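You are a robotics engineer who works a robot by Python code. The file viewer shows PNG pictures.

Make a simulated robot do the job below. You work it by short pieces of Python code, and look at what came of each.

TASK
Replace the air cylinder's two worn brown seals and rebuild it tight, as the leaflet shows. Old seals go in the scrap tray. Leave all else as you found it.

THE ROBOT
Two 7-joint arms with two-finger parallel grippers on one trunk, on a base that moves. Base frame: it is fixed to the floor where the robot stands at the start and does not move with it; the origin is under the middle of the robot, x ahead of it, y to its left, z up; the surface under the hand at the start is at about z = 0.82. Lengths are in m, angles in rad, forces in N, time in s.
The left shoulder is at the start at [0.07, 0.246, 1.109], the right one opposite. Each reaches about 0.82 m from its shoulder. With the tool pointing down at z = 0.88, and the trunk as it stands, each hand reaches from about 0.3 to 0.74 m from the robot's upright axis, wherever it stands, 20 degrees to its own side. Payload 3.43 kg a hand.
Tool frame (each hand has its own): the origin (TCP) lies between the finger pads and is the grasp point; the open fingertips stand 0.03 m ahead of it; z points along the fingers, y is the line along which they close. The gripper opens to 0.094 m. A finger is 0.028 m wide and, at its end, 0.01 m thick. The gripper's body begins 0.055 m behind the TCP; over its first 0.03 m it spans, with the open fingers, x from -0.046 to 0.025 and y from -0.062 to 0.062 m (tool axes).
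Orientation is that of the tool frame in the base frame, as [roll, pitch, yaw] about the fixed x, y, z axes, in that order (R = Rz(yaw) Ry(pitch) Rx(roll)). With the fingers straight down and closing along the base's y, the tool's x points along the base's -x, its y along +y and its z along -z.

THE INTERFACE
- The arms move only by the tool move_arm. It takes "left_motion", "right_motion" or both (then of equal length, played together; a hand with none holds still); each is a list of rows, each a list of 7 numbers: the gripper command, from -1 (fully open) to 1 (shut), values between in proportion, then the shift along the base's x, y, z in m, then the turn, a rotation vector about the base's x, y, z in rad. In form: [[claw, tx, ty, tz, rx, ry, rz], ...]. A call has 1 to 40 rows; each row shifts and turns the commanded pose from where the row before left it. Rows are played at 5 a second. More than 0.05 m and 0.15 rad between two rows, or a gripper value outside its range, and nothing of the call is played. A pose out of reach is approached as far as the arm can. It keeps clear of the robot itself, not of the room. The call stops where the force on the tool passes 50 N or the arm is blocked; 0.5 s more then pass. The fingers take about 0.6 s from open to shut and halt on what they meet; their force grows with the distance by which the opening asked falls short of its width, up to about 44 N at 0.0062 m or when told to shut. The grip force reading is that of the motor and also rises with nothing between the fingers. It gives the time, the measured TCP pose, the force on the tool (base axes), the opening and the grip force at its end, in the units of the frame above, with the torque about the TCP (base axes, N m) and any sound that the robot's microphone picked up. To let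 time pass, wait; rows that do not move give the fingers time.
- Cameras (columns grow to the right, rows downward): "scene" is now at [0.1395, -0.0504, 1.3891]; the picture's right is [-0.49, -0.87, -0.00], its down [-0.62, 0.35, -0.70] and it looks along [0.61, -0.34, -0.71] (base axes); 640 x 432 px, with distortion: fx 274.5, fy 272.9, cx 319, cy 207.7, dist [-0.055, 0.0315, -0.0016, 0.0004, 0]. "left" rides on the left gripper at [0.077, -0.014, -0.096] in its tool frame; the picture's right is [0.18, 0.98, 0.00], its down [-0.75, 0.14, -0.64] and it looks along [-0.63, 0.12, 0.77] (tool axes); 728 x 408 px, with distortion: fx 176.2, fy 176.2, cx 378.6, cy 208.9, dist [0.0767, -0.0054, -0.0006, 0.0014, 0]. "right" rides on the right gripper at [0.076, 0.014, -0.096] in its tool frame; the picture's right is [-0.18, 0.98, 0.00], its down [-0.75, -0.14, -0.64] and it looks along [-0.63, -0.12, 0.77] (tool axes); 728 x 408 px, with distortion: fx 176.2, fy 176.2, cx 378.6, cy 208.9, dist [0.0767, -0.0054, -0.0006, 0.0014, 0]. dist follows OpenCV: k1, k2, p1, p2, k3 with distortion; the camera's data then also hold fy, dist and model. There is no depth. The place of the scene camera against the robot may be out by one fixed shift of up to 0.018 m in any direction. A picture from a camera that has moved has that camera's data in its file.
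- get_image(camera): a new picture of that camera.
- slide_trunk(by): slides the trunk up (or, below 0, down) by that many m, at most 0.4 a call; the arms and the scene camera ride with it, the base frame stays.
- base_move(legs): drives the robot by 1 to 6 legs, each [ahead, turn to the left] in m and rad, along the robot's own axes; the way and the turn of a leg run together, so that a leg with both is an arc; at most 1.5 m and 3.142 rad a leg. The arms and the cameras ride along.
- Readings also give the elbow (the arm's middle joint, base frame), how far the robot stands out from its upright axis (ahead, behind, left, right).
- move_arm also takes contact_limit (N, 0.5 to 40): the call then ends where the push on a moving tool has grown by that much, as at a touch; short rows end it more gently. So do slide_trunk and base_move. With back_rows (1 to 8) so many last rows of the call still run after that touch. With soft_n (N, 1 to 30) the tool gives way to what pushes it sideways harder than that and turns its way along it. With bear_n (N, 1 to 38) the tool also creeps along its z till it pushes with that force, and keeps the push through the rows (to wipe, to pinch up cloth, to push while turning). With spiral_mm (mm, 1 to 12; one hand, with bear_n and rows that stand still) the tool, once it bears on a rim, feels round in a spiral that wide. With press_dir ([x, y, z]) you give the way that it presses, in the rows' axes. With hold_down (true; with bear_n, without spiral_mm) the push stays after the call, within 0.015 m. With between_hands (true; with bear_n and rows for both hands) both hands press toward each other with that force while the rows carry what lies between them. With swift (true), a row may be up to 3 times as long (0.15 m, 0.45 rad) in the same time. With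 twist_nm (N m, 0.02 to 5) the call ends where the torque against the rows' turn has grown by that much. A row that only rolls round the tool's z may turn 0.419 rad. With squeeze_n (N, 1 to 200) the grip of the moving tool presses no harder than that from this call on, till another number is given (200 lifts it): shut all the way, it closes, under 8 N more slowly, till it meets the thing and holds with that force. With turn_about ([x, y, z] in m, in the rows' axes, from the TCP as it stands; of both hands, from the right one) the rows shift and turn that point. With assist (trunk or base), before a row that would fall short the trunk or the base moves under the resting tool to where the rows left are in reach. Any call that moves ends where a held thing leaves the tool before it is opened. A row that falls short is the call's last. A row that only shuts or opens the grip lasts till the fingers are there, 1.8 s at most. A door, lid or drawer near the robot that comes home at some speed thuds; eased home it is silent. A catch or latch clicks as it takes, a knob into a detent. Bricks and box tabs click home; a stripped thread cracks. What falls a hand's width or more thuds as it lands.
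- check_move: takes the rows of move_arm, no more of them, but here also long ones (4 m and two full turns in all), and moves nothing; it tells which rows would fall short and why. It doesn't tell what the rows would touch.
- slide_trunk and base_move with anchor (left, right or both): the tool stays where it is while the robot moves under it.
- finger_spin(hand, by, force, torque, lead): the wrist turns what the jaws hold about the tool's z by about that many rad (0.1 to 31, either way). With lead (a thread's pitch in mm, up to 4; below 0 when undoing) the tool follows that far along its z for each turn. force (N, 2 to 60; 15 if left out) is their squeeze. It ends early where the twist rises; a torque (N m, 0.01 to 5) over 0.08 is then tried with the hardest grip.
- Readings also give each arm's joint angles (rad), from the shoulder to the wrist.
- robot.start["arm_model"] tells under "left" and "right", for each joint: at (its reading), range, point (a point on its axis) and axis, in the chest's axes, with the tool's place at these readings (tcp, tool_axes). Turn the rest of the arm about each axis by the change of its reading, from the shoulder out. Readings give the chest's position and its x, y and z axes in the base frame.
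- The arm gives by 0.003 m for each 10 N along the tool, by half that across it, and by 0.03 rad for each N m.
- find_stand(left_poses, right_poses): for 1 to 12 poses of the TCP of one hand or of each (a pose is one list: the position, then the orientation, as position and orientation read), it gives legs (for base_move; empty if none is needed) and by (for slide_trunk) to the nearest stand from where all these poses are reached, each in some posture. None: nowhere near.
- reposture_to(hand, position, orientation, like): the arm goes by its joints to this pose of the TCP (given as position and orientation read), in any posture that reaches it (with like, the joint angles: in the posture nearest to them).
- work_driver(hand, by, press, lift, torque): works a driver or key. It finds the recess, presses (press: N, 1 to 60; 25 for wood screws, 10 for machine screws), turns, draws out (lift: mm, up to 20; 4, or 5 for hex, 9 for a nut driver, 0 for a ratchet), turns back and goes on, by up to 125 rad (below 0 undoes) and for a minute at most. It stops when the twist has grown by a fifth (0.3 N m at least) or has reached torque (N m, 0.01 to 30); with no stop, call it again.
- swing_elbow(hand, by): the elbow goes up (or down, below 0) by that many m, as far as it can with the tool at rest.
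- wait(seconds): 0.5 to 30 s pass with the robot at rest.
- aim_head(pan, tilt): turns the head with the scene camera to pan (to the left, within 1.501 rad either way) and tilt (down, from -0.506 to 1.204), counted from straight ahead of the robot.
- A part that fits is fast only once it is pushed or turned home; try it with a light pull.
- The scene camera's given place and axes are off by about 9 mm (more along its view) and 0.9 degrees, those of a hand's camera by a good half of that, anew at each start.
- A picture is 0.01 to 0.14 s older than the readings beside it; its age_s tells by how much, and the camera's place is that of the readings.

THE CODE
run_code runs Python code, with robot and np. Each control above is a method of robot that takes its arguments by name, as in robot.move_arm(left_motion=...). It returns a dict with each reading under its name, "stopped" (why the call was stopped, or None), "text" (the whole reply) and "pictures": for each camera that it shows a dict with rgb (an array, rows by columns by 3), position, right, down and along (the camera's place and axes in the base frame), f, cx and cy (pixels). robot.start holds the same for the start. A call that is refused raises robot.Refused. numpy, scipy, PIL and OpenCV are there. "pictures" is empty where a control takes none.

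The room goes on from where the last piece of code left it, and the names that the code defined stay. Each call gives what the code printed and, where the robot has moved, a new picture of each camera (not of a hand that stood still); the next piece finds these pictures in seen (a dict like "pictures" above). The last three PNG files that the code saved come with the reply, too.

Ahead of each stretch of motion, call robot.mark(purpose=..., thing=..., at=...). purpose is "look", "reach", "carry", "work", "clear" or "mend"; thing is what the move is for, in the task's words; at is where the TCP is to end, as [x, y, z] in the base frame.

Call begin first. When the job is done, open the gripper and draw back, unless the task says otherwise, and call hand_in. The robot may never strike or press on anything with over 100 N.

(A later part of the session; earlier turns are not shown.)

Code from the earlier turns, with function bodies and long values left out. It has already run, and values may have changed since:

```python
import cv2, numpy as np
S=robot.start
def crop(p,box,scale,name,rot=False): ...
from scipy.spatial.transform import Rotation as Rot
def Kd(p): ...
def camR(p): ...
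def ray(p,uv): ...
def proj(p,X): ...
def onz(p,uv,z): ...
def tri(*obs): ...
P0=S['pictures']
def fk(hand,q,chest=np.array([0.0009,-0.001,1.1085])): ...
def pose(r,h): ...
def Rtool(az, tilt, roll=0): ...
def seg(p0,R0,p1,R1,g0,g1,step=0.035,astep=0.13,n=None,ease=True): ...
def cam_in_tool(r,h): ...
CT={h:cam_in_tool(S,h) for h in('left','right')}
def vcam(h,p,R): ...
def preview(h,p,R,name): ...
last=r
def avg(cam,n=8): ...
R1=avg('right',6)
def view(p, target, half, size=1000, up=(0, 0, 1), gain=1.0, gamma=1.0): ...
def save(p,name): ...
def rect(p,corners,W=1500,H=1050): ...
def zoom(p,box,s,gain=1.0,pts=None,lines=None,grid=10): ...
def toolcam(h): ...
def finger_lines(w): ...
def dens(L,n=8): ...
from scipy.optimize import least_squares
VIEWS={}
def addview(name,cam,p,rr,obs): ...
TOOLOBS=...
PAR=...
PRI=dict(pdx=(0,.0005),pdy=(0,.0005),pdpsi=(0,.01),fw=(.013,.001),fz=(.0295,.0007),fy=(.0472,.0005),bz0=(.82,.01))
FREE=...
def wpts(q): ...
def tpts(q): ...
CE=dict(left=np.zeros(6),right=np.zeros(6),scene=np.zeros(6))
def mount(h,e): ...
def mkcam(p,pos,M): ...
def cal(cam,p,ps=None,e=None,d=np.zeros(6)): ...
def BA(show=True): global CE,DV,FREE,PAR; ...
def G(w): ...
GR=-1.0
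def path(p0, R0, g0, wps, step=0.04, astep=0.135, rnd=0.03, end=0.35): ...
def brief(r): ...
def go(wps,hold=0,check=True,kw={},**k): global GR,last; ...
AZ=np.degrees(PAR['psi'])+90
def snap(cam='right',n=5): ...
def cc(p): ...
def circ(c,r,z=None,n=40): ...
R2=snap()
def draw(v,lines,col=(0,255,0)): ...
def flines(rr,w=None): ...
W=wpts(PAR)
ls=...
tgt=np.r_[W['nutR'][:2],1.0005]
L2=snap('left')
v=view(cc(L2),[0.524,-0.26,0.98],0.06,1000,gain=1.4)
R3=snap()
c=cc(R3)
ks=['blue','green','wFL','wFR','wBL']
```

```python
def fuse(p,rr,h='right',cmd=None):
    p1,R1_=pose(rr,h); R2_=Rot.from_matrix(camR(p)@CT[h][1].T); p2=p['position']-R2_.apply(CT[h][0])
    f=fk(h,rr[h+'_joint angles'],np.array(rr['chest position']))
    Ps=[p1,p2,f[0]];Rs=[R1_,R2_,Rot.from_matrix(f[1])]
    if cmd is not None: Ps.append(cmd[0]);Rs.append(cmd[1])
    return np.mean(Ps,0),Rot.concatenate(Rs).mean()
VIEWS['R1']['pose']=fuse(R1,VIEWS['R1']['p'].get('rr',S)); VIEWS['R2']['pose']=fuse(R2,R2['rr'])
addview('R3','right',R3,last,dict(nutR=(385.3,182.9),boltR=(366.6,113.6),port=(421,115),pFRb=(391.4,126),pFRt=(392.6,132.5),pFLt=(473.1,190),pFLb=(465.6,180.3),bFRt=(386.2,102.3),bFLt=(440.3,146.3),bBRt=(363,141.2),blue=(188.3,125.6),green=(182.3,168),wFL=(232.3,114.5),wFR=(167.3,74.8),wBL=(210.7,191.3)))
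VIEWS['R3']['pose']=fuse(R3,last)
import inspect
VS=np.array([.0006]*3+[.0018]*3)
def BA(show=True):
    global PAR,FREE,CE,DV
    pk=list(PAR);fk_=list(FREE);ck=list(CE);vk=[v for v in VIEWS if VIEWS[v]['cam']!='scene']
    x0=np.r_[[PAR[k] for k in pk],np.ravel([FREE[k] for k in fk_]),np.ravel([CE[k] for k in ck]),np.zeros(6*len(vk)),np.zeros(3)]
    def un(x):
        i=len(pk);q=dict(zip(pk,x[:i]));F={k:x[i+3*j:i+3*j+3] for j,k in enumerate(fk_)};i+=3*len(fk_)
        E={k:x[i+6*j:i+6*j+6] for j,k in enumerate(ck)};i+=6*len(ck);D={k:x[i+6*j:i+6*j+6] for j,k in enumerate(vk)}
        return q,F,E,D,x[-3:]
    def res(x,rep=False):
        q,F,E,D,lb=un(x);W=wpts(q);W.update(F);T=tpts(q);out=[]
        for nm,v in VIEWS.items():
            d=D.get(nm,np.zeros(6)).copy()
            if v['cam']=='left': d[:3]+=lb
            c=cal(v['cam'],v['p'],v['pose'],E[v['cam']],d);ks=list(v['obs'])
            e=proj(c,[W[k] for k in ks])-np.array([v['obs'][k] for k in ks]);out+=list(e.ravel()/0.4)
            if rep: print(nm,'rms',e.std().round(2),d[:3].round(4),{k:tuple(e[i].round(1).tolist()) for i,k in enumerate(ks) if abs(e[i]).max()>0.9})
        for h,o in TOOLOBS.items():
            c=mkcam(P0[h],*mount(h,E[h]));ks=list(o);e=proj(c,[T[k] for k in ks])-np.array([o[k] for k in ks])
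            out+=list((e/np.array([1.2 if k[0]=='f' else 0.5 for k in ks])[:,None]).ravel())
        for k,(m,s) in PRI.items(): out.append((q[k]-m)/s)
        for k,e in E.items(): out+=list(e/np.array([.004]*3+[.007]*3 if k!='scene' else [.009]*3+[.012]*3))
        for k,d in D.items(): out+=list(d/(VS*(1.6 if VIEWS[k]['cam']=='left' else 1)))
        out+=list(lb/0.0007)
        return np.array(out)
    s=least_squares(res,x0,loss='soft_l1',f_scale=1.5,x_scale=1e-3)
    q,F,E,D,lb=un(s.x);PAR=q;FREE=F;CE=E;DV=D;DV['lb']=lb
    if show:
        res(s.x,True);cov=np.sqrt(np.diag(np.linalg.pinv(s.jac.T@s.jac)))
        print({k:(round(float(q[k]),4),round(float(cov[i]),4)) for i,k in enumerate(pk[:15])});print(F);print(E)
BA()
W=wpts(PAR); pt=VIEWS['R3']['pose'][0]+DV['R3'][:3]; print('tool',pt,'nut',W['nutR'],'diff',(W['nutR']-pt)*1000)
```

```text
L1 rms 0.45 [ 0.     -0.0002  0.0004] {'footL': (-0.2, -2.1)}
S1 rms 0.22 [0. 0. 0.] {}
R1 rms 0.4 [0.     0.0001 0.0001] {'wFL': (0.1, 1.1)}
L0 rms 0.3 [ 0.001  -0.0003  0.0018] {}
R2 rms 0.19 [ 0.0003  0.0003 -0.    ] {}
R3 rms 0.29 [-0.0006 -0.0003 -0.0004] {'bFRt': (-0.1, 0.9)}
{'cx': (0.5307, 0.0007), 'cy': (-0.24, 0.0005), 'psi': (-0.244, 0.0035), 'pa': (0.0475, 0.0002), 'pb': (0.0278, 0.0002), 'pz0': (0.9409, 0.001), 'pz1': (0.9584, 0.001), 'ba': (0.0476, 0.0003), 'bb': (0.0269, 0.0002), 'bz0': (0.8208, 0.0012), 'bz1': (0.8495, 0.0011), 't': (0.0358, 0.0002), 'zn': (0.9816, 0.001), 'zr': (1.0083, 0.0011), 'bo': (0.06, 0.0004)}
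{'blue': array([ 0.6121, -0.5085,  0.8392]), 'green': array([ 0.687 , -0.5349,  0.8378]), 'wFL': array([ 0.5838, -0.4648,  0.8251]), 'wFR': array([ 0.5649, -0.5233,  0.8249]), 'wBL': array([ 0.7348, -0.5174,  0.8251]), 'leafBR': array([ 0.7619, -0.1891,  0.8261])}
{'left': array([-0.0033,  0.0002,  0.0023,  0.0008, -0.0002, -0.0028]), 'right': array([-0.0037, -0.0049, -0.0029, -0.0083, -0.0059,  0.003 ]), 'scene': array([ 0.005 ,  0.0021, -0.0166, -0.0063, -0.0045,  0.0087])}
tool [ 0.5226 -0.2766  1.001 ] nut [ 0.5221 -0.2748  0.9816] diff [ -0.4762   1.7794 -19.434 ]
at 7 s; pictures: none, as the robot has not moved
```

```python
def meas(rr):
    p1,R1_=pose(rr,'right'); f=fk('right',rr['right_joint angles'],np.array(rr['chest position']))
    return 0.6*p1+0.4*f[0],Rot.concatenate([R1_,Rot.from_matrix(f[1])]).mean()
CMD=[np.array([0.5227,-0.2763,1.0008]),VIEWS['R3']['pose'][1]]
def force(r): return np.array(r.get('right_wrist_force'),float)
def resync(r,k=1.0):
    p,R=meas(r); F=force(r); z=R.apply([0,0,1.]); Fz=(F@z)*z
    if np.linalg.norm(F)>2.5: p=p-Fz*0.0003-(F-Fz)*0.00015
    CMD[0]=CMD[0]+k*(p-CMD[0]); CMD[1]=Rot.from_rotvec(k*(R*CMD[1].inv()).as_rotvec())*CMD[1]
def play(rows,check=True,**kw):
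    global last,GR
    assert len(rows)<=40,len(rows)
    if check:
        t=robot.check_move(right_motion=rows)['text']
        if 'every row is in reach' not in t: raise RuntimeError('NOT MOVED '+t)
    r=robot.move_arm(right_motion=rows,**kw); last=r; GR=rows[-1][0]; brief(r)
    for w in rows:
        CMD[0]=CMD[0]+np.array(w[1:4]); CMD[1]=Rot.from_rotvec(w[4:])*CMD[1]
    p,R=meas(r); print('   meas-cmd mm',((p-CMD[0])*1000).round(1),'mrad',((R*CMD[1].inv()).as_rotvec()*1000).round(1),'rows',len(rows))
    special=r['stopped'] or any(k in kw for k in('bear_n','soft_n','spiral_mm'))
    resync(r,1.0 if special else (0.2 if np.linalg.norm(force(r))<2.5 else 0)); return r
def go(wps,hold=0,kw={},**k):
    rows=path(CMD[0],CMD[1],GR,wps,**k); rows+=[[rows[-1][0],0,0,0,0,0,0]]*hold
    return play(rows,**kw)
def grip(g,n=3,**kw): return play([[g,0,0,0,0,0,0]]*n,check=False,**kw)
robot.mark(purpose="work",thing="right thumb nut",at=[0.522,-0.275,1.0])
d=np.r_[W['nutR'][:2],1.0003]-CMD[0]
r=play([[G(0.033),*d,0,0,0],[1,0,0,0,0,0,0],[1,0,0,0,0,0,0],[1,0,0,0,0,0,0]],squeeze_n=30)
```

```text
t 8.4 stop None p [ 0.5214 -0.2741  1.0012] z-axis [ 0.0023  0.002  -1.    ] F [-0.6, -0.1, 0.3] T [-0.02, 0.0, -0.04] w 0.0266 gf 29.5 q [1.993, 0.96, 1.267, 1.689, 1.185, 1.934, 2.672] elb [0.2481, -0.4646, 1.1779]
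    right_mean force: [-0.17, -0.31, 0.11]
    right joints allow a turn about the tool's z of: [0.349, -5.585]
   meas-cmd mm [-0.3  0.3  1. ] mrad [ 0.7  1.8 -0.3] rows 4
at 8 s; pictures: scene, right
```

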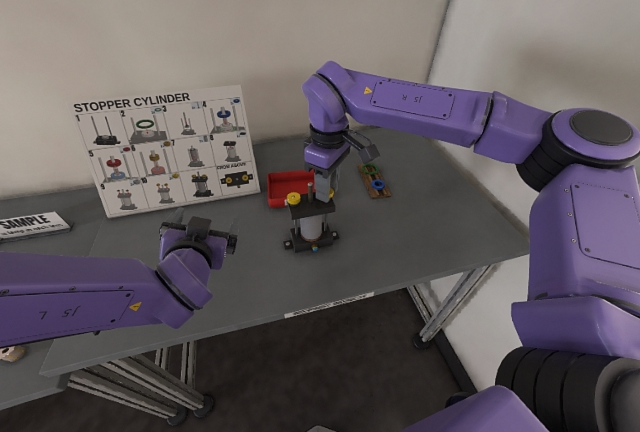

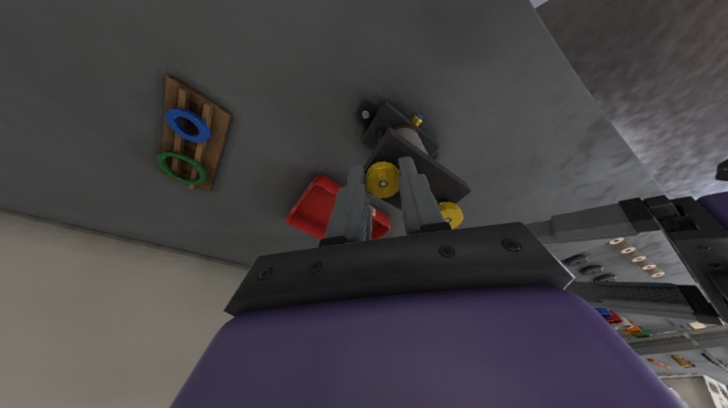

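```python
rows=[[1,0,0,0,0,0,a] for a in(0.05,0.1,0.15,0.24,0.245)]
r=play(rows,squeeze_n=200,twist_nm=1.0)
```

```text
t 10.0 stop None p [ 0.5214 -0.2742  1.0015] z-axis [-0.0011  0.0023 -1.    ] F [0.2, -0.6, 2.1] T [-0.02, 0.02, -0.07] w 0.0258 gf 40.0 q [2.04, 0.944, 1.203, 1.682, 1.236, 1.897, 1.897] elb [0.2437, -0.4635, 1.187]
    right joints allow a turn about the tool's z of: [1.047, -4.887]
   meas-cmd mm [0.  0.7 0.7] mrad [-0.3  3.1 -1.1] rows 5
at 10 s; pictures: scene, right
```

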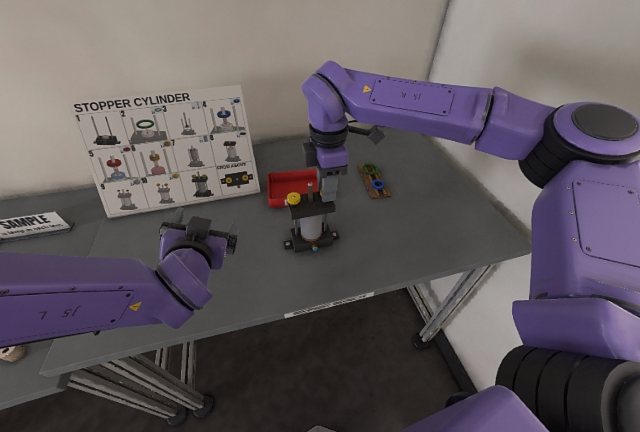

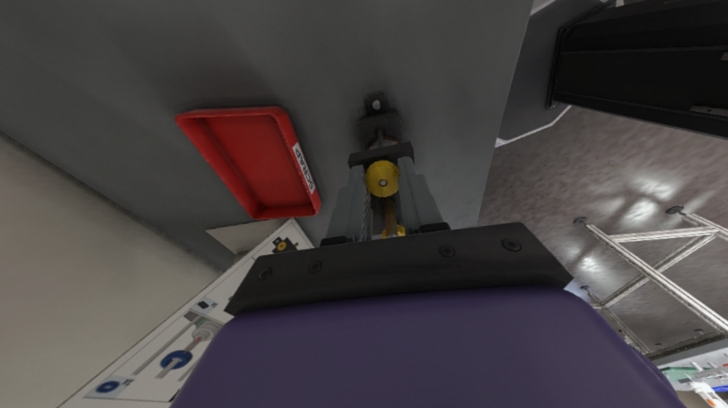

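```python
def azim(r):
    x=pose(r,'right')[1].apply([-1,0,0]); return np.degrees(np.arctan2(x[1],x[0]))
def side(target,half=0.04,size=900,name='c.png',lines=None,gain=1.4,ticks=None):
    p=snap('left',4); v=view(cc(p),target,half,size,gain=gain); im=draw(v,lines or [])
    if ticks is not None:
        xy,zs=ticks
        for z in zs:
            q=proj(v,[xy[0],xy[1],z])[0].astype(int); cv2.line(im,(q[0]-6,q[1]),(q[0]+6,q[1]),(255,0,0),1); cv2.putText(im,'%.3f'%z,(q[0]+8,q[1]+4),0,0.4,(255,0,0),1)
    if name: save(im,name)
    return p,v
R4=snap()
r=robot.finger_spin(hand='right',by=-0.7,force=20,lead=-2.0); last=r; brief(r); print(azim(r)); resync(r)
_=side([*W['nutR'][:2],0.975],0.03,ticks=(W['nutR'],np.arange(0.96,1.0,0.005)))
```

```text
t 14.9 stop None p [ 0.5216 -0.2745  1.0013] z-axis [-0.0023  0.0033 -1.    ] F [0.0, -0.2, -0.1] T [0.0, -0.01, 0.01] w 0.041 gf 0.1 q [2.115, 0.923, 1.103, 1.682, 1.307, 1.843, 1.208] elb [0.2423, -0.4624, 1.1995]
    right_mean force: [-0.52, 0.14, 0.03]
    fingers rolled: -0.698
    strokes: 1
116.11520584291323
at 15 s; pictures: scene, right, c.png
```

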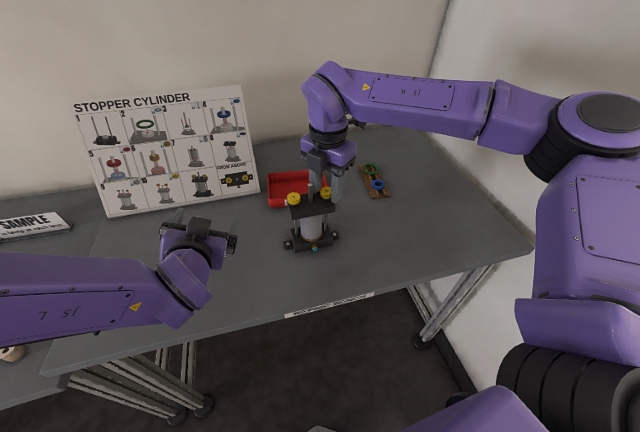

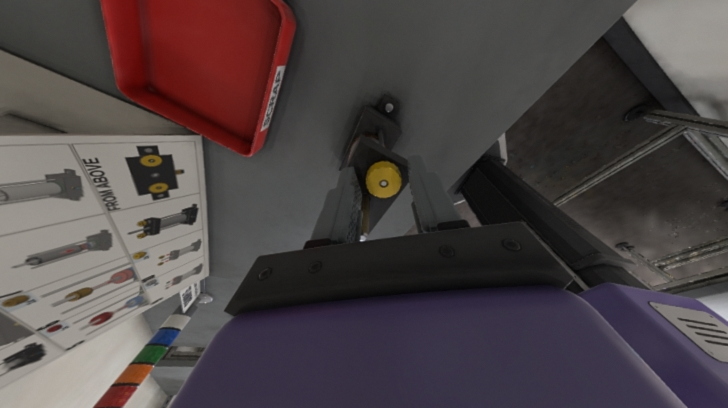

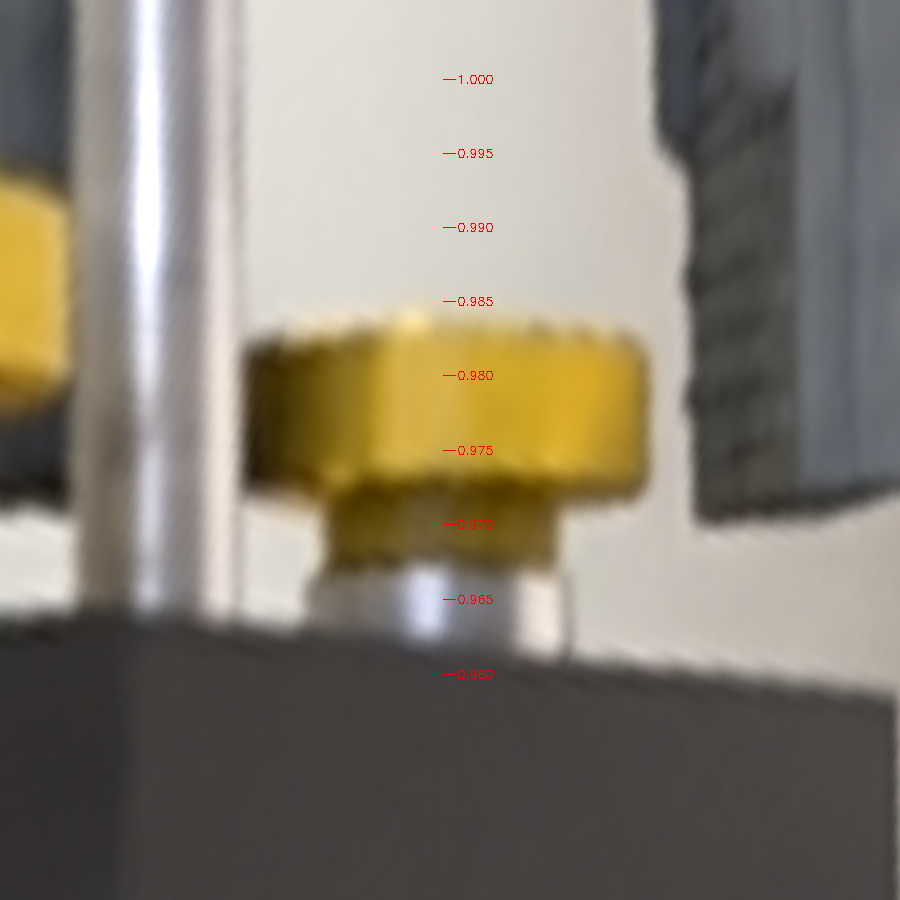

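```python
def rollto(az,p=None,g=None,n=None):
    Rt=Rtool(az,0); x=CMD[1].apply([-1,0,0]); a0=np.degrees(np.arctan2(x[1],x[0])); da=np.radians((az-a0+180)%360-180)
    g=GR if g is None else g
    Rm=Rot.from_rotvec([0,0,da])*CMD[1]; fix=(Rt*Rm.inv()).as_rotvec(); dp=(np.array(p)-CMD[0]) if p is not None else np.zeros(3)
    n=n or int(np.ceil(abs(da)/0.38))
    return [[g,0,0,0,0,0,da/n]]*n+[[g,*dp,*fix]]
GR=G(0.041)
r=play(rollto(AZ-47,p=[0.5219,-0.2748,1.0008],g=G(0.036)))
r=robot.finger_spin(hand='right',by=-1.64,force=20,lead=-1.5); last=r; brief(r); print(azim(r)); resync(r)
_=side([*W['nutR'][:2],0.975],0.03,ticks=(W['nutR'],np.arange(0.96,1.0,0.005)))
```

```text
t 16.4 stop None p [ 0.5214 -0.2761  1.0001] z-axis [ 0.0035 -0.0022 -1.    ] F [-0.7, 0.4, 0.2] T [-0.01, -0.01, 0.01] w 0.0357 gf 0.0 q [2.058, 0.944, 1.182, 1.689, 1.241, 1.887, 2.719] elb [0.2432, -0.4662, 1.1895]
    right joints allow a turn about the tool's z of: [0.349, -5.76]
   meas-cmd mm [ 0.  -1.  -0.3] mrad [-2.6 -3.3 -1.8] rows 5
t 23.2 stop None p [ 0.5214 -0.2743  1.0006] z-axis [ 0.0035 -0.0025 -1.    ] F [0.3, 0.7, -0.4] T [0.03, 0.01, -0.01] w 0.042 gf 0.1 q [2.185, 0.904, 1.019, 1.691, 1.365, 1.791, 1.101] elb [0.2398, -0.4557, 1.2067]
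    right_mean force: [-0.17, 0.06, -0.01]
    fingers rolled: -1.641
    strokes: 2
123.21988250253544
at 23 s; pictures: scene, right, c.png
```

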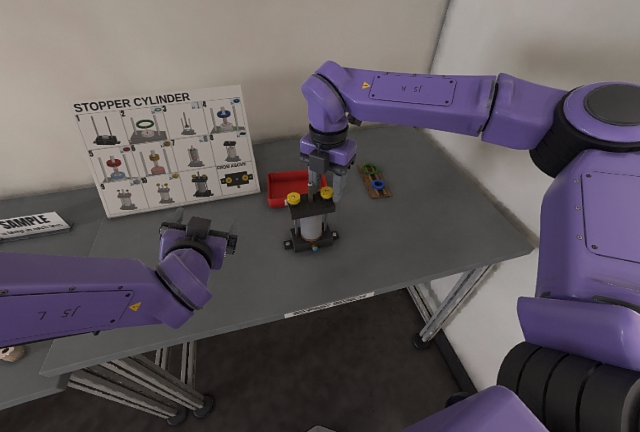

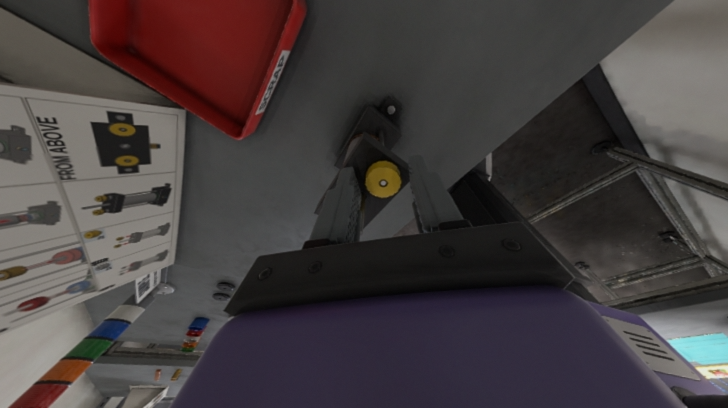

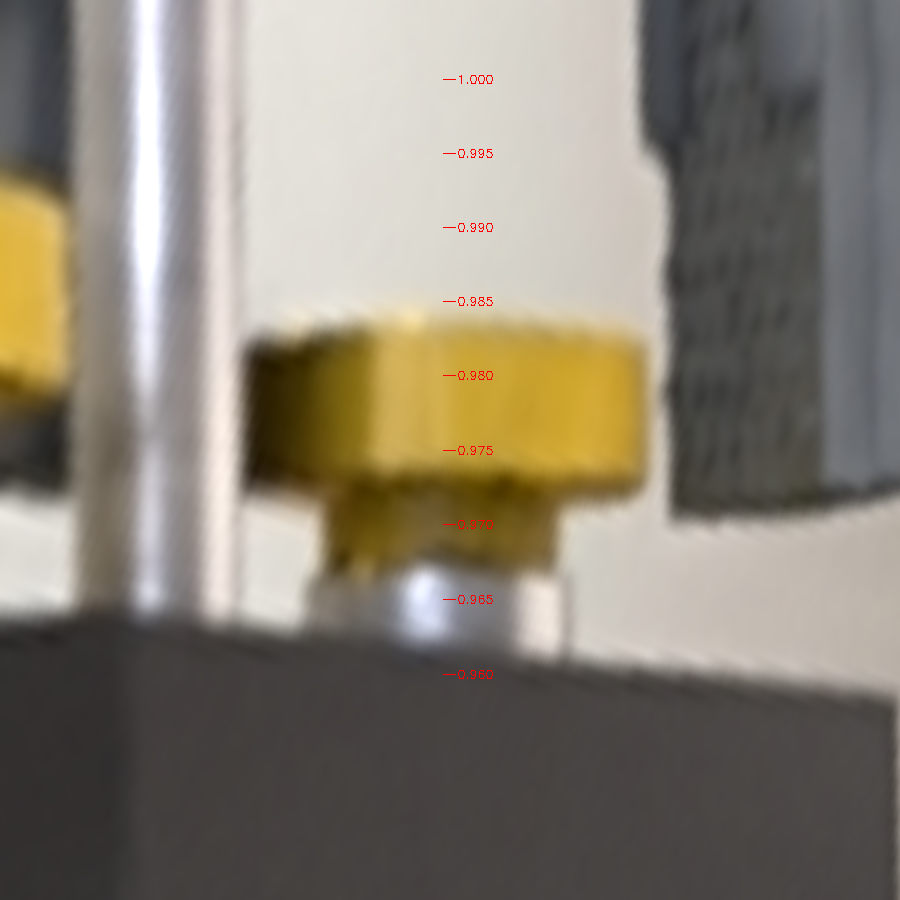

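```python
import datetime, io, contextlib
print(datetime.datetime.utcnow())
def quiet(f,*a,**k):
    with contextlib.redirect_stdout(io.StringIO()): return f(*a,**k)
def cur_az():
    x=CMD[1].apply([-1,0,0]); return np.degrees(np.arctan2(x[1],x[0]))
def stroke(xy,z,a0,a1,dz,wo=0.034,wc=0.0252,**kw):
    # open, swing back to a0 at height z, shut, turn to a1 while shifting by dz
    da=np.radians((a0-cur_az()+180)%360-180); n=max(1,int(np.ceil(abs(da)/0.418)))
    Rm=Rot.from_rotvec([0,0,da])*CMD[1]; fix=(Rtool(a0,0)*Rm.inv()).as_rotvec(); dp=np.r_[xy,z]-CMD[0]
    rows=([[G(wo),0,0,0,0,0,0]] if abs(GR-G(wo))>1e-6 else [])+[[G(wo),0,0,0,0,0,da/n]]*n+[[G(wo),*dp,*fix]]+[[G(wc),0,0,0,0,0,0]]
    da=np.radians(a1-a0); n=int(np.ceil(abs(da)/0.418))
    rows+=[[G(wc),0,0,dz/n,0,0,da/n]]*n
    r=quiet(play,rows,check=False,**kw); return r
def rep(i,r):
    print(i,'t',r['time'],r['stopped'],'p',np.array(r['right_position']),'az %.0f'%azim(r),'F',r['right_wrist_force'],'T',r['right_wrist_torque'],'w',r['right_gripper_width'],'gf',r['right_finger_force'],[l for l in r['text'].split('\n') if 'sound' in l or 'heard' in l])
GR=G(0.042); NR=np.array([0.5219,-0.2747]); zt=1.0008; turned=0.785+0.7+1.64
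Sref,_v=side([*W['nutR'][:2],0.975],0.03,name=None)
for i in range(6):
    r=stroke(NR,zt,AZ-47,AZ+48,0.001); rep(i,r); zt+=0.00026; turned+=1.658
    if r['stopped']: break
_=side([*W['nutR'][:2],0.975],0.03,ticks=(W['nutR'],np.arange(0.96,1.0,0.005)))
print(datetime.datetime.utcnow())
```

```text
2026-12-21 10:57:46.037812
0 t 26.9 None p [ 0.5231 -0.2745  1.0017] az 124 F [2.8, -0.2, -0.4] T [-0.03, -0.04, -0.03] w 0.0264 gf 6.4 []
1 t 30.5 None p [ 0.522  -0.2754  1.0025] az 124 F [2.6, 0.1, 0.6] T [-0.01, -0.02, -0.03] w 0.0271 gf 12.5 []
2 t 33.9 None p [ 0.5215 -0.2741  1.0006] az 124 F [-2.7, 2.0, -0.9] T [0.02, 0.02, -0.04] w 0.0269 gf 12.6 []
3 t 37.8 None p [ 0.5228 -0.2753  1.0014] az 124 F [-0.3, 1.5, 0.0] T [0.0, 0.0, -0.05] w 0.0264 gf 5.6 []
4 t 41.2 None p [ 0.522  -0.2739  1.0004] az 124 F [-2.0, 3.6, 0.3] T [0.01, 0.05, -0.05] w 0.027 gf 12.1 []
5 t 45.3 None p [ 0.5223 -0.2753  1.0027] az 124 F [-1.0, 1.1, -0.8] T [0.06, -0.07, 0.01] w 0.0271 gf 12.2 []
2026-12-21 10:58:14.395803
at 45 s; pictures: scene, right, c.png
```

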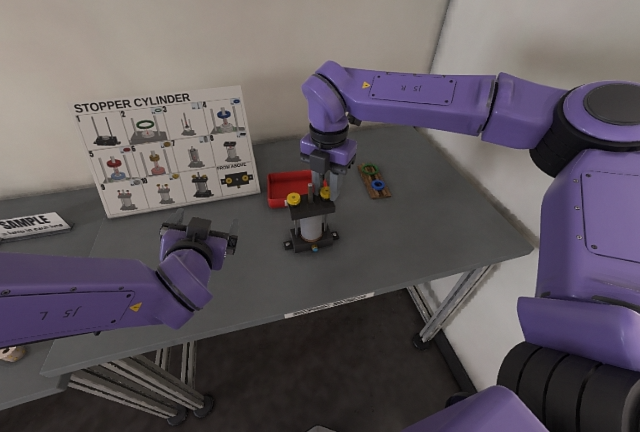

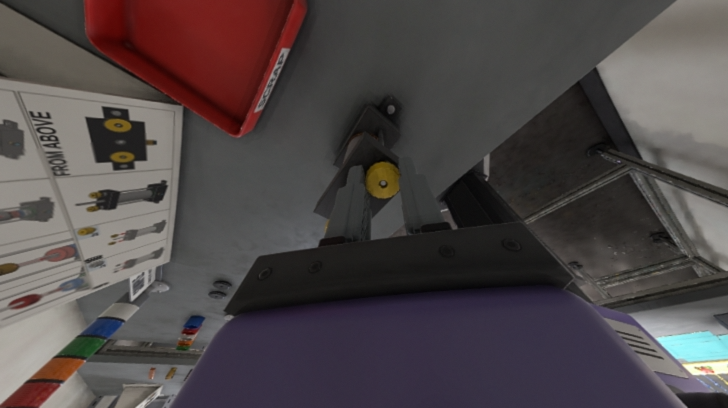

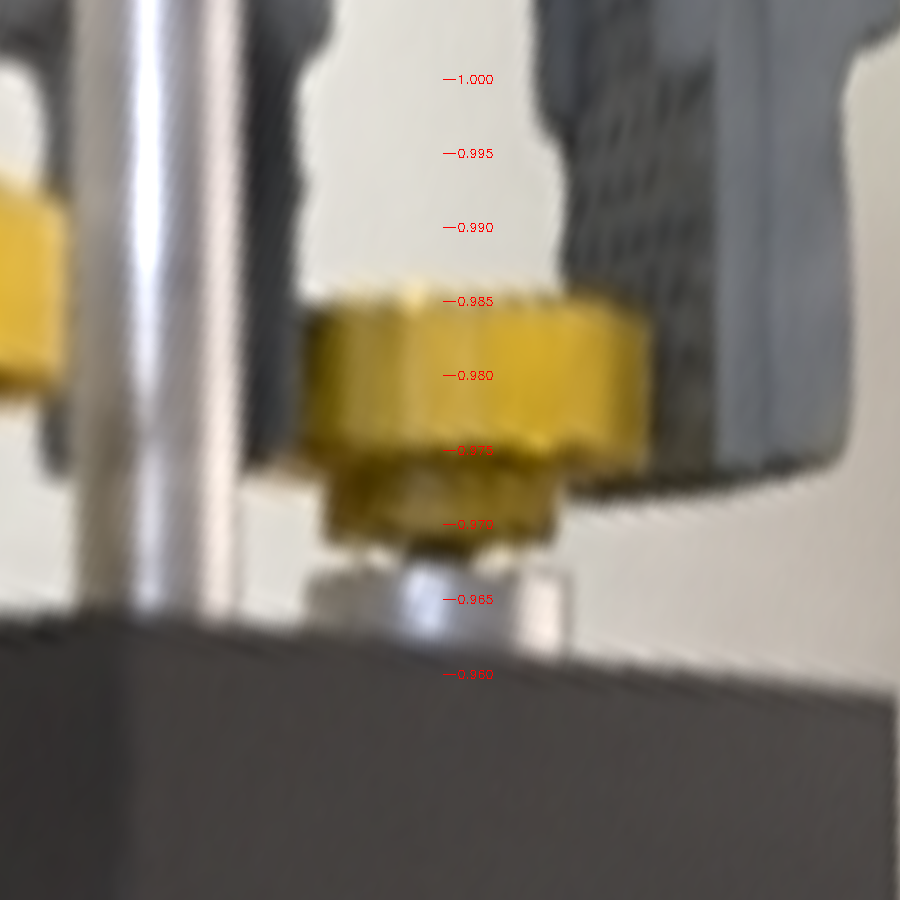

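```python
KSYNC=0.0
def play(rows,check=True,**kw):
    global last,GR
    assert len(rows)<=40,len(rows)
    if check:
        t=robot.check_move(right_motion=rows)['text']
        if 'every row is in reach' not in t: raise RuntimeError('NOT MOVED '+t)
    r=robot.move_arm(right_motion=rows,**kw); last=r; GR=rows[-1][0]; brief(r)
    for w in rows:
        CMD[0]=CMD[0]+np.array(w[1:4]); CMD[1]=Rot.from_rotvec(w[4:])*CMD[1]
    p,R=meas(r); print('   meas-cmd mm',((p-CMD[0])*1000).round(1),'mrad',((R*CMD[1].inv()).as_rotvec()*1000).round(1),'rows',len(rows))
    special=r['stopped'] or any(k in kw for k in('bear_n','soft_n','spiral_mm'))
    HIST.append(np.r_[p-CMD[0],(R*CMD[1].inv()).as_rotvec()])
    resync(r,1.0 if special else KSYNC); return r
HIST=[]
def nut_top(xy,p=None,z0=0.985):
    p=p or snap('left',2); v=view(cc(p),[*xy,z0],0.03,300); im=v['rgb'].astype(float)
    y=(np.minimum(im[...,0],im[...,1])-im[...,2])[:,130:175].mean(1); y=y-np.median(y[:20]); m=y.max()
    i=np.argmax(y>0.5*m); f=i-1+(0.5*m-y[i-1])/(y[i]-y[i-1])
    zs=np.linspace(0.95,1.02,50); vv=proj(v,np.c_[np.tile(xy,(50,1)),zs])[:,1]
    return float(np.interp(-f,-vv,zs))
print(nut_top(W['nutR'][:2],Sref),nut_top(W['nutR'][:2]))
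h0=nut_top(W['nutR'][:2],Sref)-0.0005
hprev=nut_top(W['nutR'][:2]); logR=[]
for i in range(12):
    zt=1.0005+hprev-h0
    r=stroke(NR,zt,AZ-47,AZ+48,0.0015,wc=0.024); turned+=1.658; h=nut_top(W['nutR'][:2]); rep(i,r); print('    top %.4f rise %.2f'%(h,(h-hprev)*1000)); logR.append((turned,h))
    big=h-hprev>0.0009; hprev=h
    if r['stopped'] or big: break
print(np.mean(HIST,0)*1000)
_=side([*W['nutR'][:2],0.975],0.03,ticks=(W['nutR'],np.arange(0.96,1.0,0.005)))
```

```text
0.9834855867998238 0.985166460737139
0 t 48.9 None p [ 0.5229 -0.2733  1.003 ] az 124 F [1.7, -0.4, -3.0] T [-0.05, -0.01, -0.03] w 0.0261 gf 17.1 []
    top 0.9858 rise 0.59
1 t 52.5 None p [ 0.5237 -0.2751  1.0037] az 124 F [1.7, -0.8, -4.5] T [-0.03, -0.02, -0.05] w 0.0273 gf 21.2 []
    top 0.9863 rise 0.52
2 t 56.1 None p [ 0.5236 -0.2751  1.0041] az 124 F [1.4, 0.6, -3.2] T [0.01, -0.07, -0.06] w 0.0265 gf 16.8 []
    top 0.9864 rise 0.17
3 t 59.7 None p [ 0.5228 -0.2732  1.005 ] az 124 F [-1.2, -0.2, -4.1] T [0.01, -0.03, -0.04] w 0.0264 gf 16.4 []
    top 0.9865 rise 0.08
4 t 63.8 None p [ 0.5227 -0.2752  1.0057] az 124 F [0.3, 0.4, -2.6] T [-0.01, -0.04, -0.05] w 0.0271 gf 20.6 []
    top 0.9870 rise 0.45
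5 t 67.2 None p [ 0.5226 -0.2747  1.0054] az 124 F [-1.1, 1.1, -2.5] T [-0.01, 0.02, 0.01] w 0.0266 gf 16.6 []
    top 0.9868 rise -0.16
6 t 70.8 None p [ 0.5225 -0.2747  1.005 ] az 124 F [2.4, -0.9, -1.6] T [0.0, -0.02, -0.04] w 0.0269 gf 17.2 []
    top 0.9875 rise 0.64
7 t 75.1 None p [ 0.5223 -0.2747  1.0059] az 124 F [0.9, -1.0, 0.5] T [-0.01, -0.06, 0.02] w 0.0271 gf 21.0 []
    top 0.9876 rise 0.12
8 t 78.8 None p [ 0.5222 -0.2755  1.0088] az 124 F [-0.6, -0.6, 0.3] T [-0.02, 0.0, 0.01] w 0.0263 gf 16.2 []
    top 0.9885 rise 0.95
[ 0.6365  0.1116 -0.0731 -0.9421  0.8669 -0.3305]
at 79 s; pictures: scene, right, c.png
```

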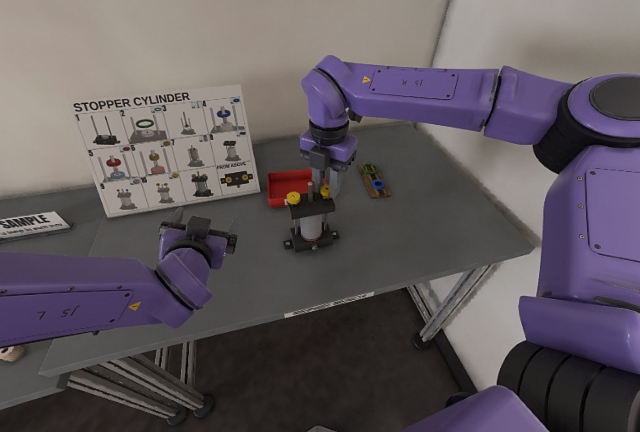

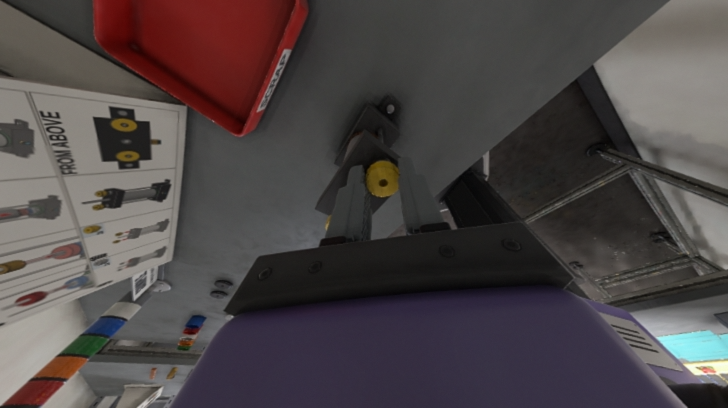

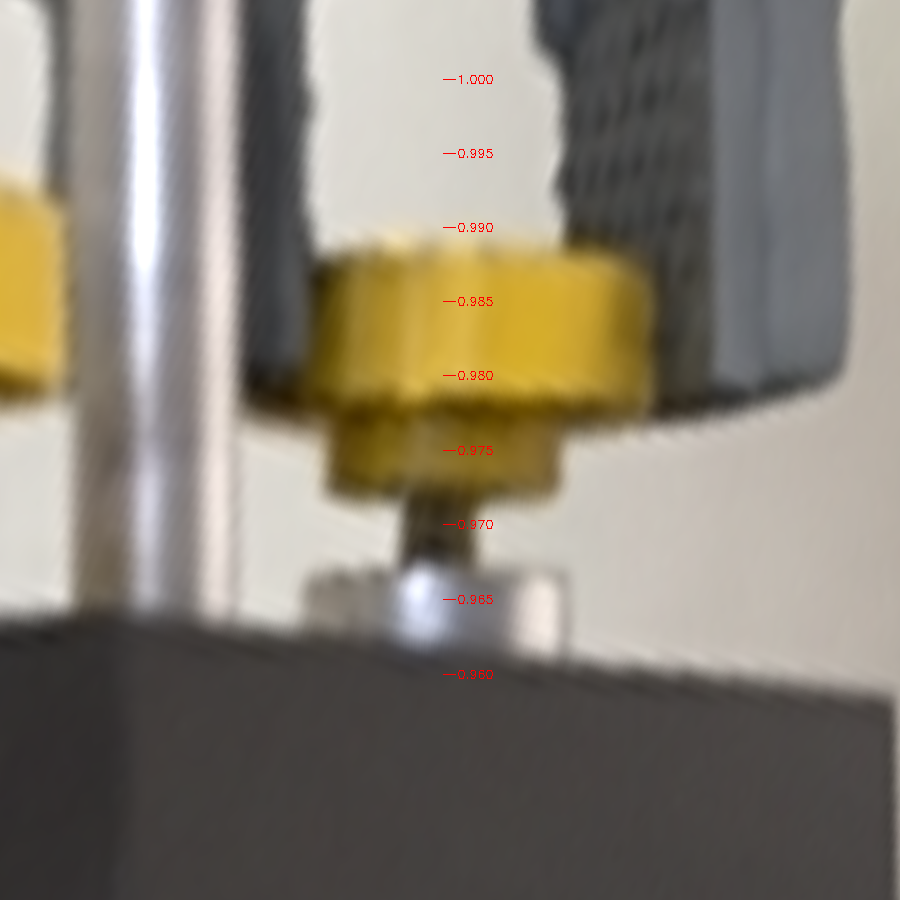

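```python
print(turned)
C0=np.array([PAR['cx'],PAR['cy']]); N=np.array([np.cos(PAR['psi']),np.sin(PAR['psi'])]); U=np.array([-N[1],N[0]]); AZ=np.degrees(PAR['psi'])+90
def T(n,u,z): return np.r_[C0+n*N+u*U,z]
SPOT=dict(nutR=T(-0.125,-0.215,0)[:2],nutL=T(-0.125,-0.17,0)[:2],spR=T(-0.125,-0.13,0)[:2],spL=T(-0.125,-0.095,0)[:2],plate=T(-0.12,-0.015,0)[:2])
robot.mark(purpose="carry",thing="right thumb nut",at=[*SPOT['nutR'],0.856])
r=go([(CMD[0]+[0,0,0.016],None,G(0.023))],step=0.005,kw=dict(contact_limit=6))
_=side([*W['nutR'][:2],0.985],0.03,ticks=(W['nutR'],np.arange(0.96,1.01,0.005)))
```

```text
27.995000000000005
t 80.4 stop None p [ 0.5211 -0.273   1.0238] z-axis [-0.0002 -0.0025 -1.    ] F [0.2, -0.2, -0.7] T [-0.01, 0.01, -0.03] w 0.0262 gf 21.3 q [2.257, 0.878, 0.981, 1.665, 1.408, 1.824, 1.049] elb [0.2395, -0.4536, 1.2213]
    right joints allow a turn about the tool's z of: [1.92, -4.014]
   meas-cmd mm [-0.7  1.   1.3] mrad [-2.4 -0.3 -1.4] rows 5
at 80 s; pictures: scene, right, c.png
```

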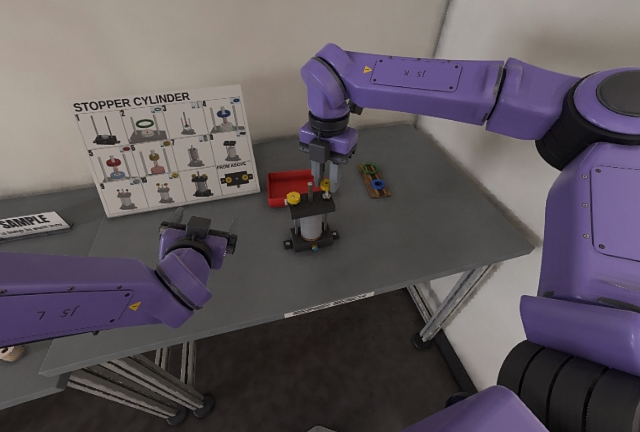

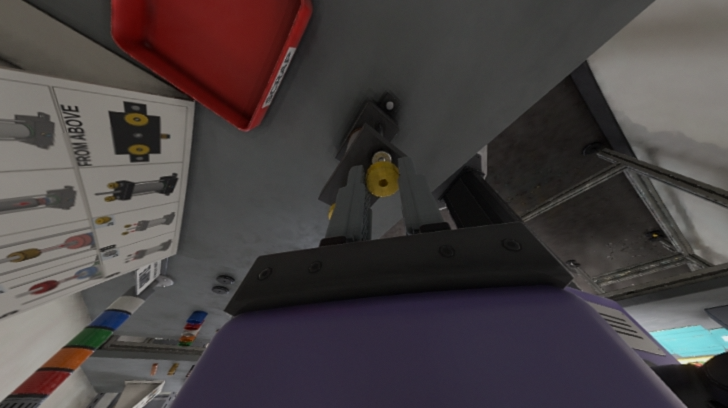

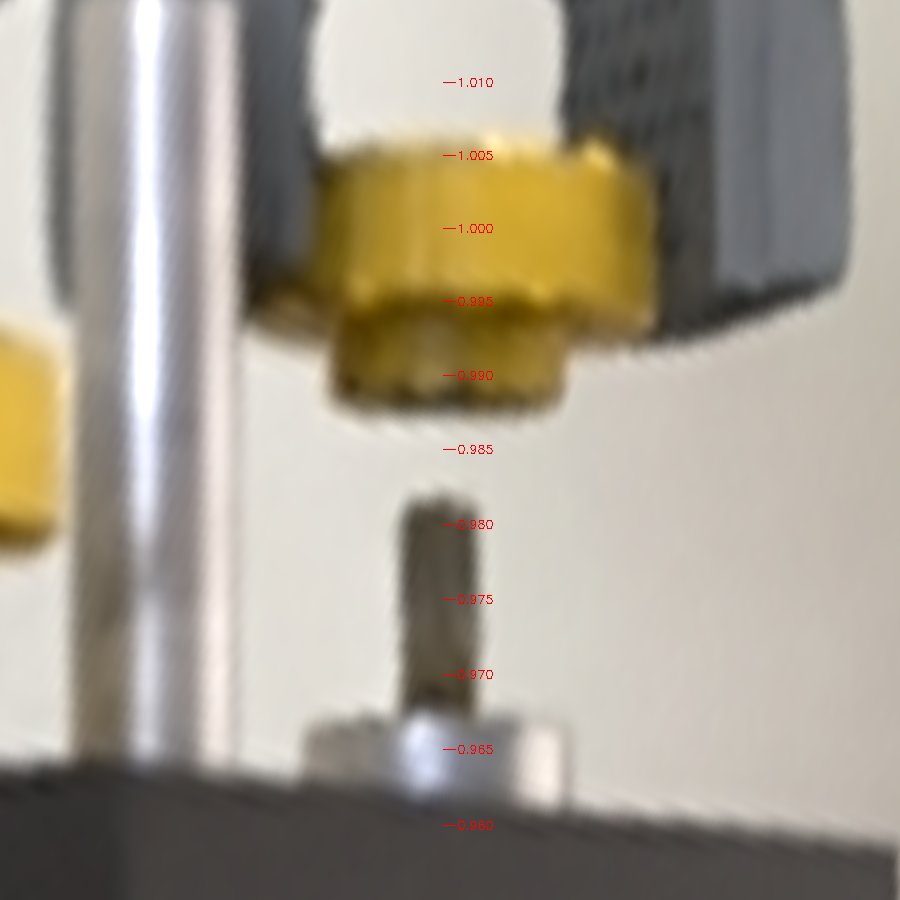

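```python
HELD={}
HELD['nutR']=dict(pic=snap(),cmd=(CMD[0].copy(),CMD[1]))
Rd=Rtool(AZ,0); s=SPOT['nutR']
p0=CMD[0].copy(); mid=np.r_[p0[:2]+0.45*(s-p0[:2]),1.02]
r=go([(mid,Rtool(AZ+25,0)),(np.r_[s,0.91],Rd),(np.r_[s,0.864],Rd)],rnd=0.05)
r=go([(np.r_[s,0.850],)],step=0.003,kw=dict(contact_limit=2.5))
```

```text
t 82.9 stop None p [ 0.3577 -0.4182  0.8655] z-axis [-0.0018 -0.0006 -1.    ] F [-0.3, -0.1, -0.9] T [-0.02, -0.02, -0.02] w 0.0262 gf 21.5 q [2.398, 1.871, 0.679, 2.197, 0.681, 2.0, 1.578] elb [0.0413, -0.5308, 1.0432]
    right joints allow a turn about the tool's z of: [2.269, -4.712]
   meas-cmd mm [-0.4  0.3  1.6] mrad [-0.8  2.5 -1.8] rows 10
t 84.7 stop stopped in row 6 (right hand): the force on the tool changed by as much as was asked; the commanded pose now lies on the row's line, as far along as the tool got p [ 0.3569 -0.4181  0.8549] z-axis [-0.0037 -0.0001 -1.    ] F [0.6, -0.6, 1.0] T [0.0, -0.04, -0.02] w 0.0262 gf 20.9 q [2.4, 1.873, 0.651, 2.19, 0.681, 1.969, 1.59] elb [0.0398, -0.5277, 1.0416]
    right joints allow a turn about the tool's z of: [2.269, -4.712]
    stopped in row 6 (right hand): the force on the tool changed by as much as was asked; the commanded pose now lies on the row's line, as far along as the tool got
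   meas-cmd mm [-0.8  0.3  5.6] mrad [-0.3  3.6 -1. ] rows 7
at 85 s; pictures: scene, right
```

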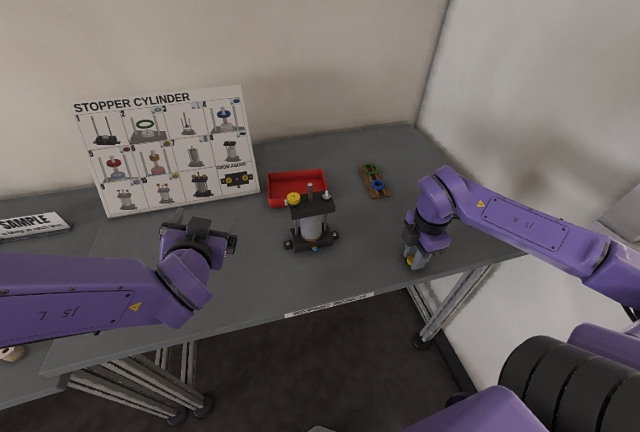

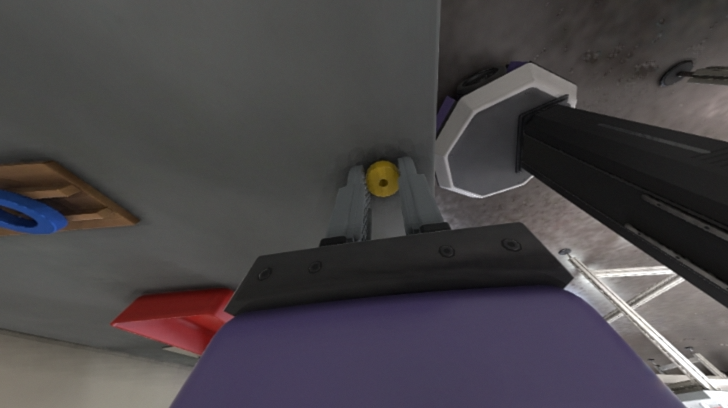

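```python
def play(rows,check=True,**kw):
    global last,GR
    assert len(rows)<=40,len(rows)
    if check:
        t=robot.check_move(right_motion=rows)['text']
        if 'every row is in reach' not in t: raise RuntimeError('NOT MOVED '+t)
    r=robot.move_arm(right_motion=rows,**kw); last=r; GR=rows[-1][0]; brief(r)
    pts=[CMD[0].copy()];Rs=[CMD[1]]
    for w in rows:
        pts.append(pts[-1]+np.array(w[1:4])); Rs.append(Rot.from_rotvec(w[4:])*Rs[-1])
    p,R=meas(r)
    if r['stopped'] and 'lies on the row' in r['stopped'] and not any(k in kw for k in('bear_n','soft_n','back_rows')):
        best=None
        for i,w in enumerate(rows):
            for s in np.linspace(0,1,41):
                q=pts[i]+s*np.array(w[1:4]);Q=Rot.from_rotvec(s*np.array(w[4:]))*Rs[i];e=np.linalg.norm(q-p)**2+(0.1*(Q*R.inv()).magnitude())**2
                if best is None or e<best[0]: best=(e,q,Q)
        CMD[0],CMD[1]=best[1],best[2]; special=False
    else:
        CMD[0],CMD[1]=pts[-1],Rs[-1]; special=r['stopped'] or any(k in kw for k in('bear_n','soft_n','spiral_mm'))
    HIST.append(np.r_[p-CMD[0],(R*CMD[1].inv()).as_rotvec()])
    print('   cmd',CMD[0],'meas-cmd mm',((p-CMD[0])*1000).round(1),'mrad',((R*CMD[1].inv()).as_rotvec()*1000).round(1),'rows',len(rows))
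    resync(r,1.0 if special else KSYNC); return r
CMD[0]=np.r_[SPOT['nutR'],0.8553];CMD[1]=Rd
PUT=dict(nutR=(CMD[0].copy(),CMD[1],snap()))
robot.mark(purpose="clear",thing="right thumb nut",at=[*SPOT['nutR'],0.90])
r=grip(G(0.037),1)
NL=W['nutL'][:2].copy()
robot.mark(purpose="reach",thing="left thumb nut",at=[*NL,1.0])
p0=CMD[0].copy()
r=go([(p0+[0,0,0.06],),(np.r_[p0[:2]+0.55*(NL-p0[:2]),1.06],Rtool(AZ-30,0)),(np.r_[NL,1.06],Rtool(AZ-47,0)),(np.r_[NL,1.04],)],rnd=0.04)
R5=snap(); R5['ps']=fuse(R5,last,cmd=CMD); c=cc(R5); W=wpts(PAR)
ks=['nutL','nutR','rod','boltR','port','pFRt','pFRb','pBRt','pFLt','pFLb','bFRb','bFRt','bFLb','bFLt','bBRt']
save(zoom(R5,(290,70,450,210),8,1.8,pts=proj(c,[W[k] for k in ks])),'a.png')
```

```text
t 85.2 stop None p [ 0.3564 -0.4183  0.8557] z-axis [-0.0018 -0.0006 -1.    ] F [0.8, -0.3, 0.3] T [-0.01, 0.02, 0.01] w 0.0372 gf 0.0 q [2.398, 1.876, 0.654, 2.194, 0.677, 1.97, 1.59] elb [0.0383, -0.5255, 1.0423]
    right_mean force: [0.04, 0.21, 0.13]
    right joints allow a turn about the tool's z of: [2.269, -4.712]
   cmd [ 0.3575 -0.4185  0.8553] meas-cmd mm [-1.2  0.3  1. ] mrad [-1.3  1.3 -0.8] rows 1
t 88.6 stop None p [ 0.5369 -0.2059  1.0395] z-axis [ 0.0019  0.0006 -1.    ] F [-0.3, 0.2, 0.1] T [-0.02, 0.02, -0.01] w 0.0372 gf 0.0 q [2.199, 0.695, 1.066, 1.569, 1.466, 1.824, 2.798] elb [0.2727, -0.4102, 1.236]
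    right joints allow a turn about the tool's z of: [0.175, -5.76]
   cmd [ 0.5394 -0.2053  1.04  ] meas-cmd mm [-2.5 -0.8 -0.2] mrad [ 0.5 -1.7  1. ] rows 13
at 89 s; pictures: scene, right, a.png
```

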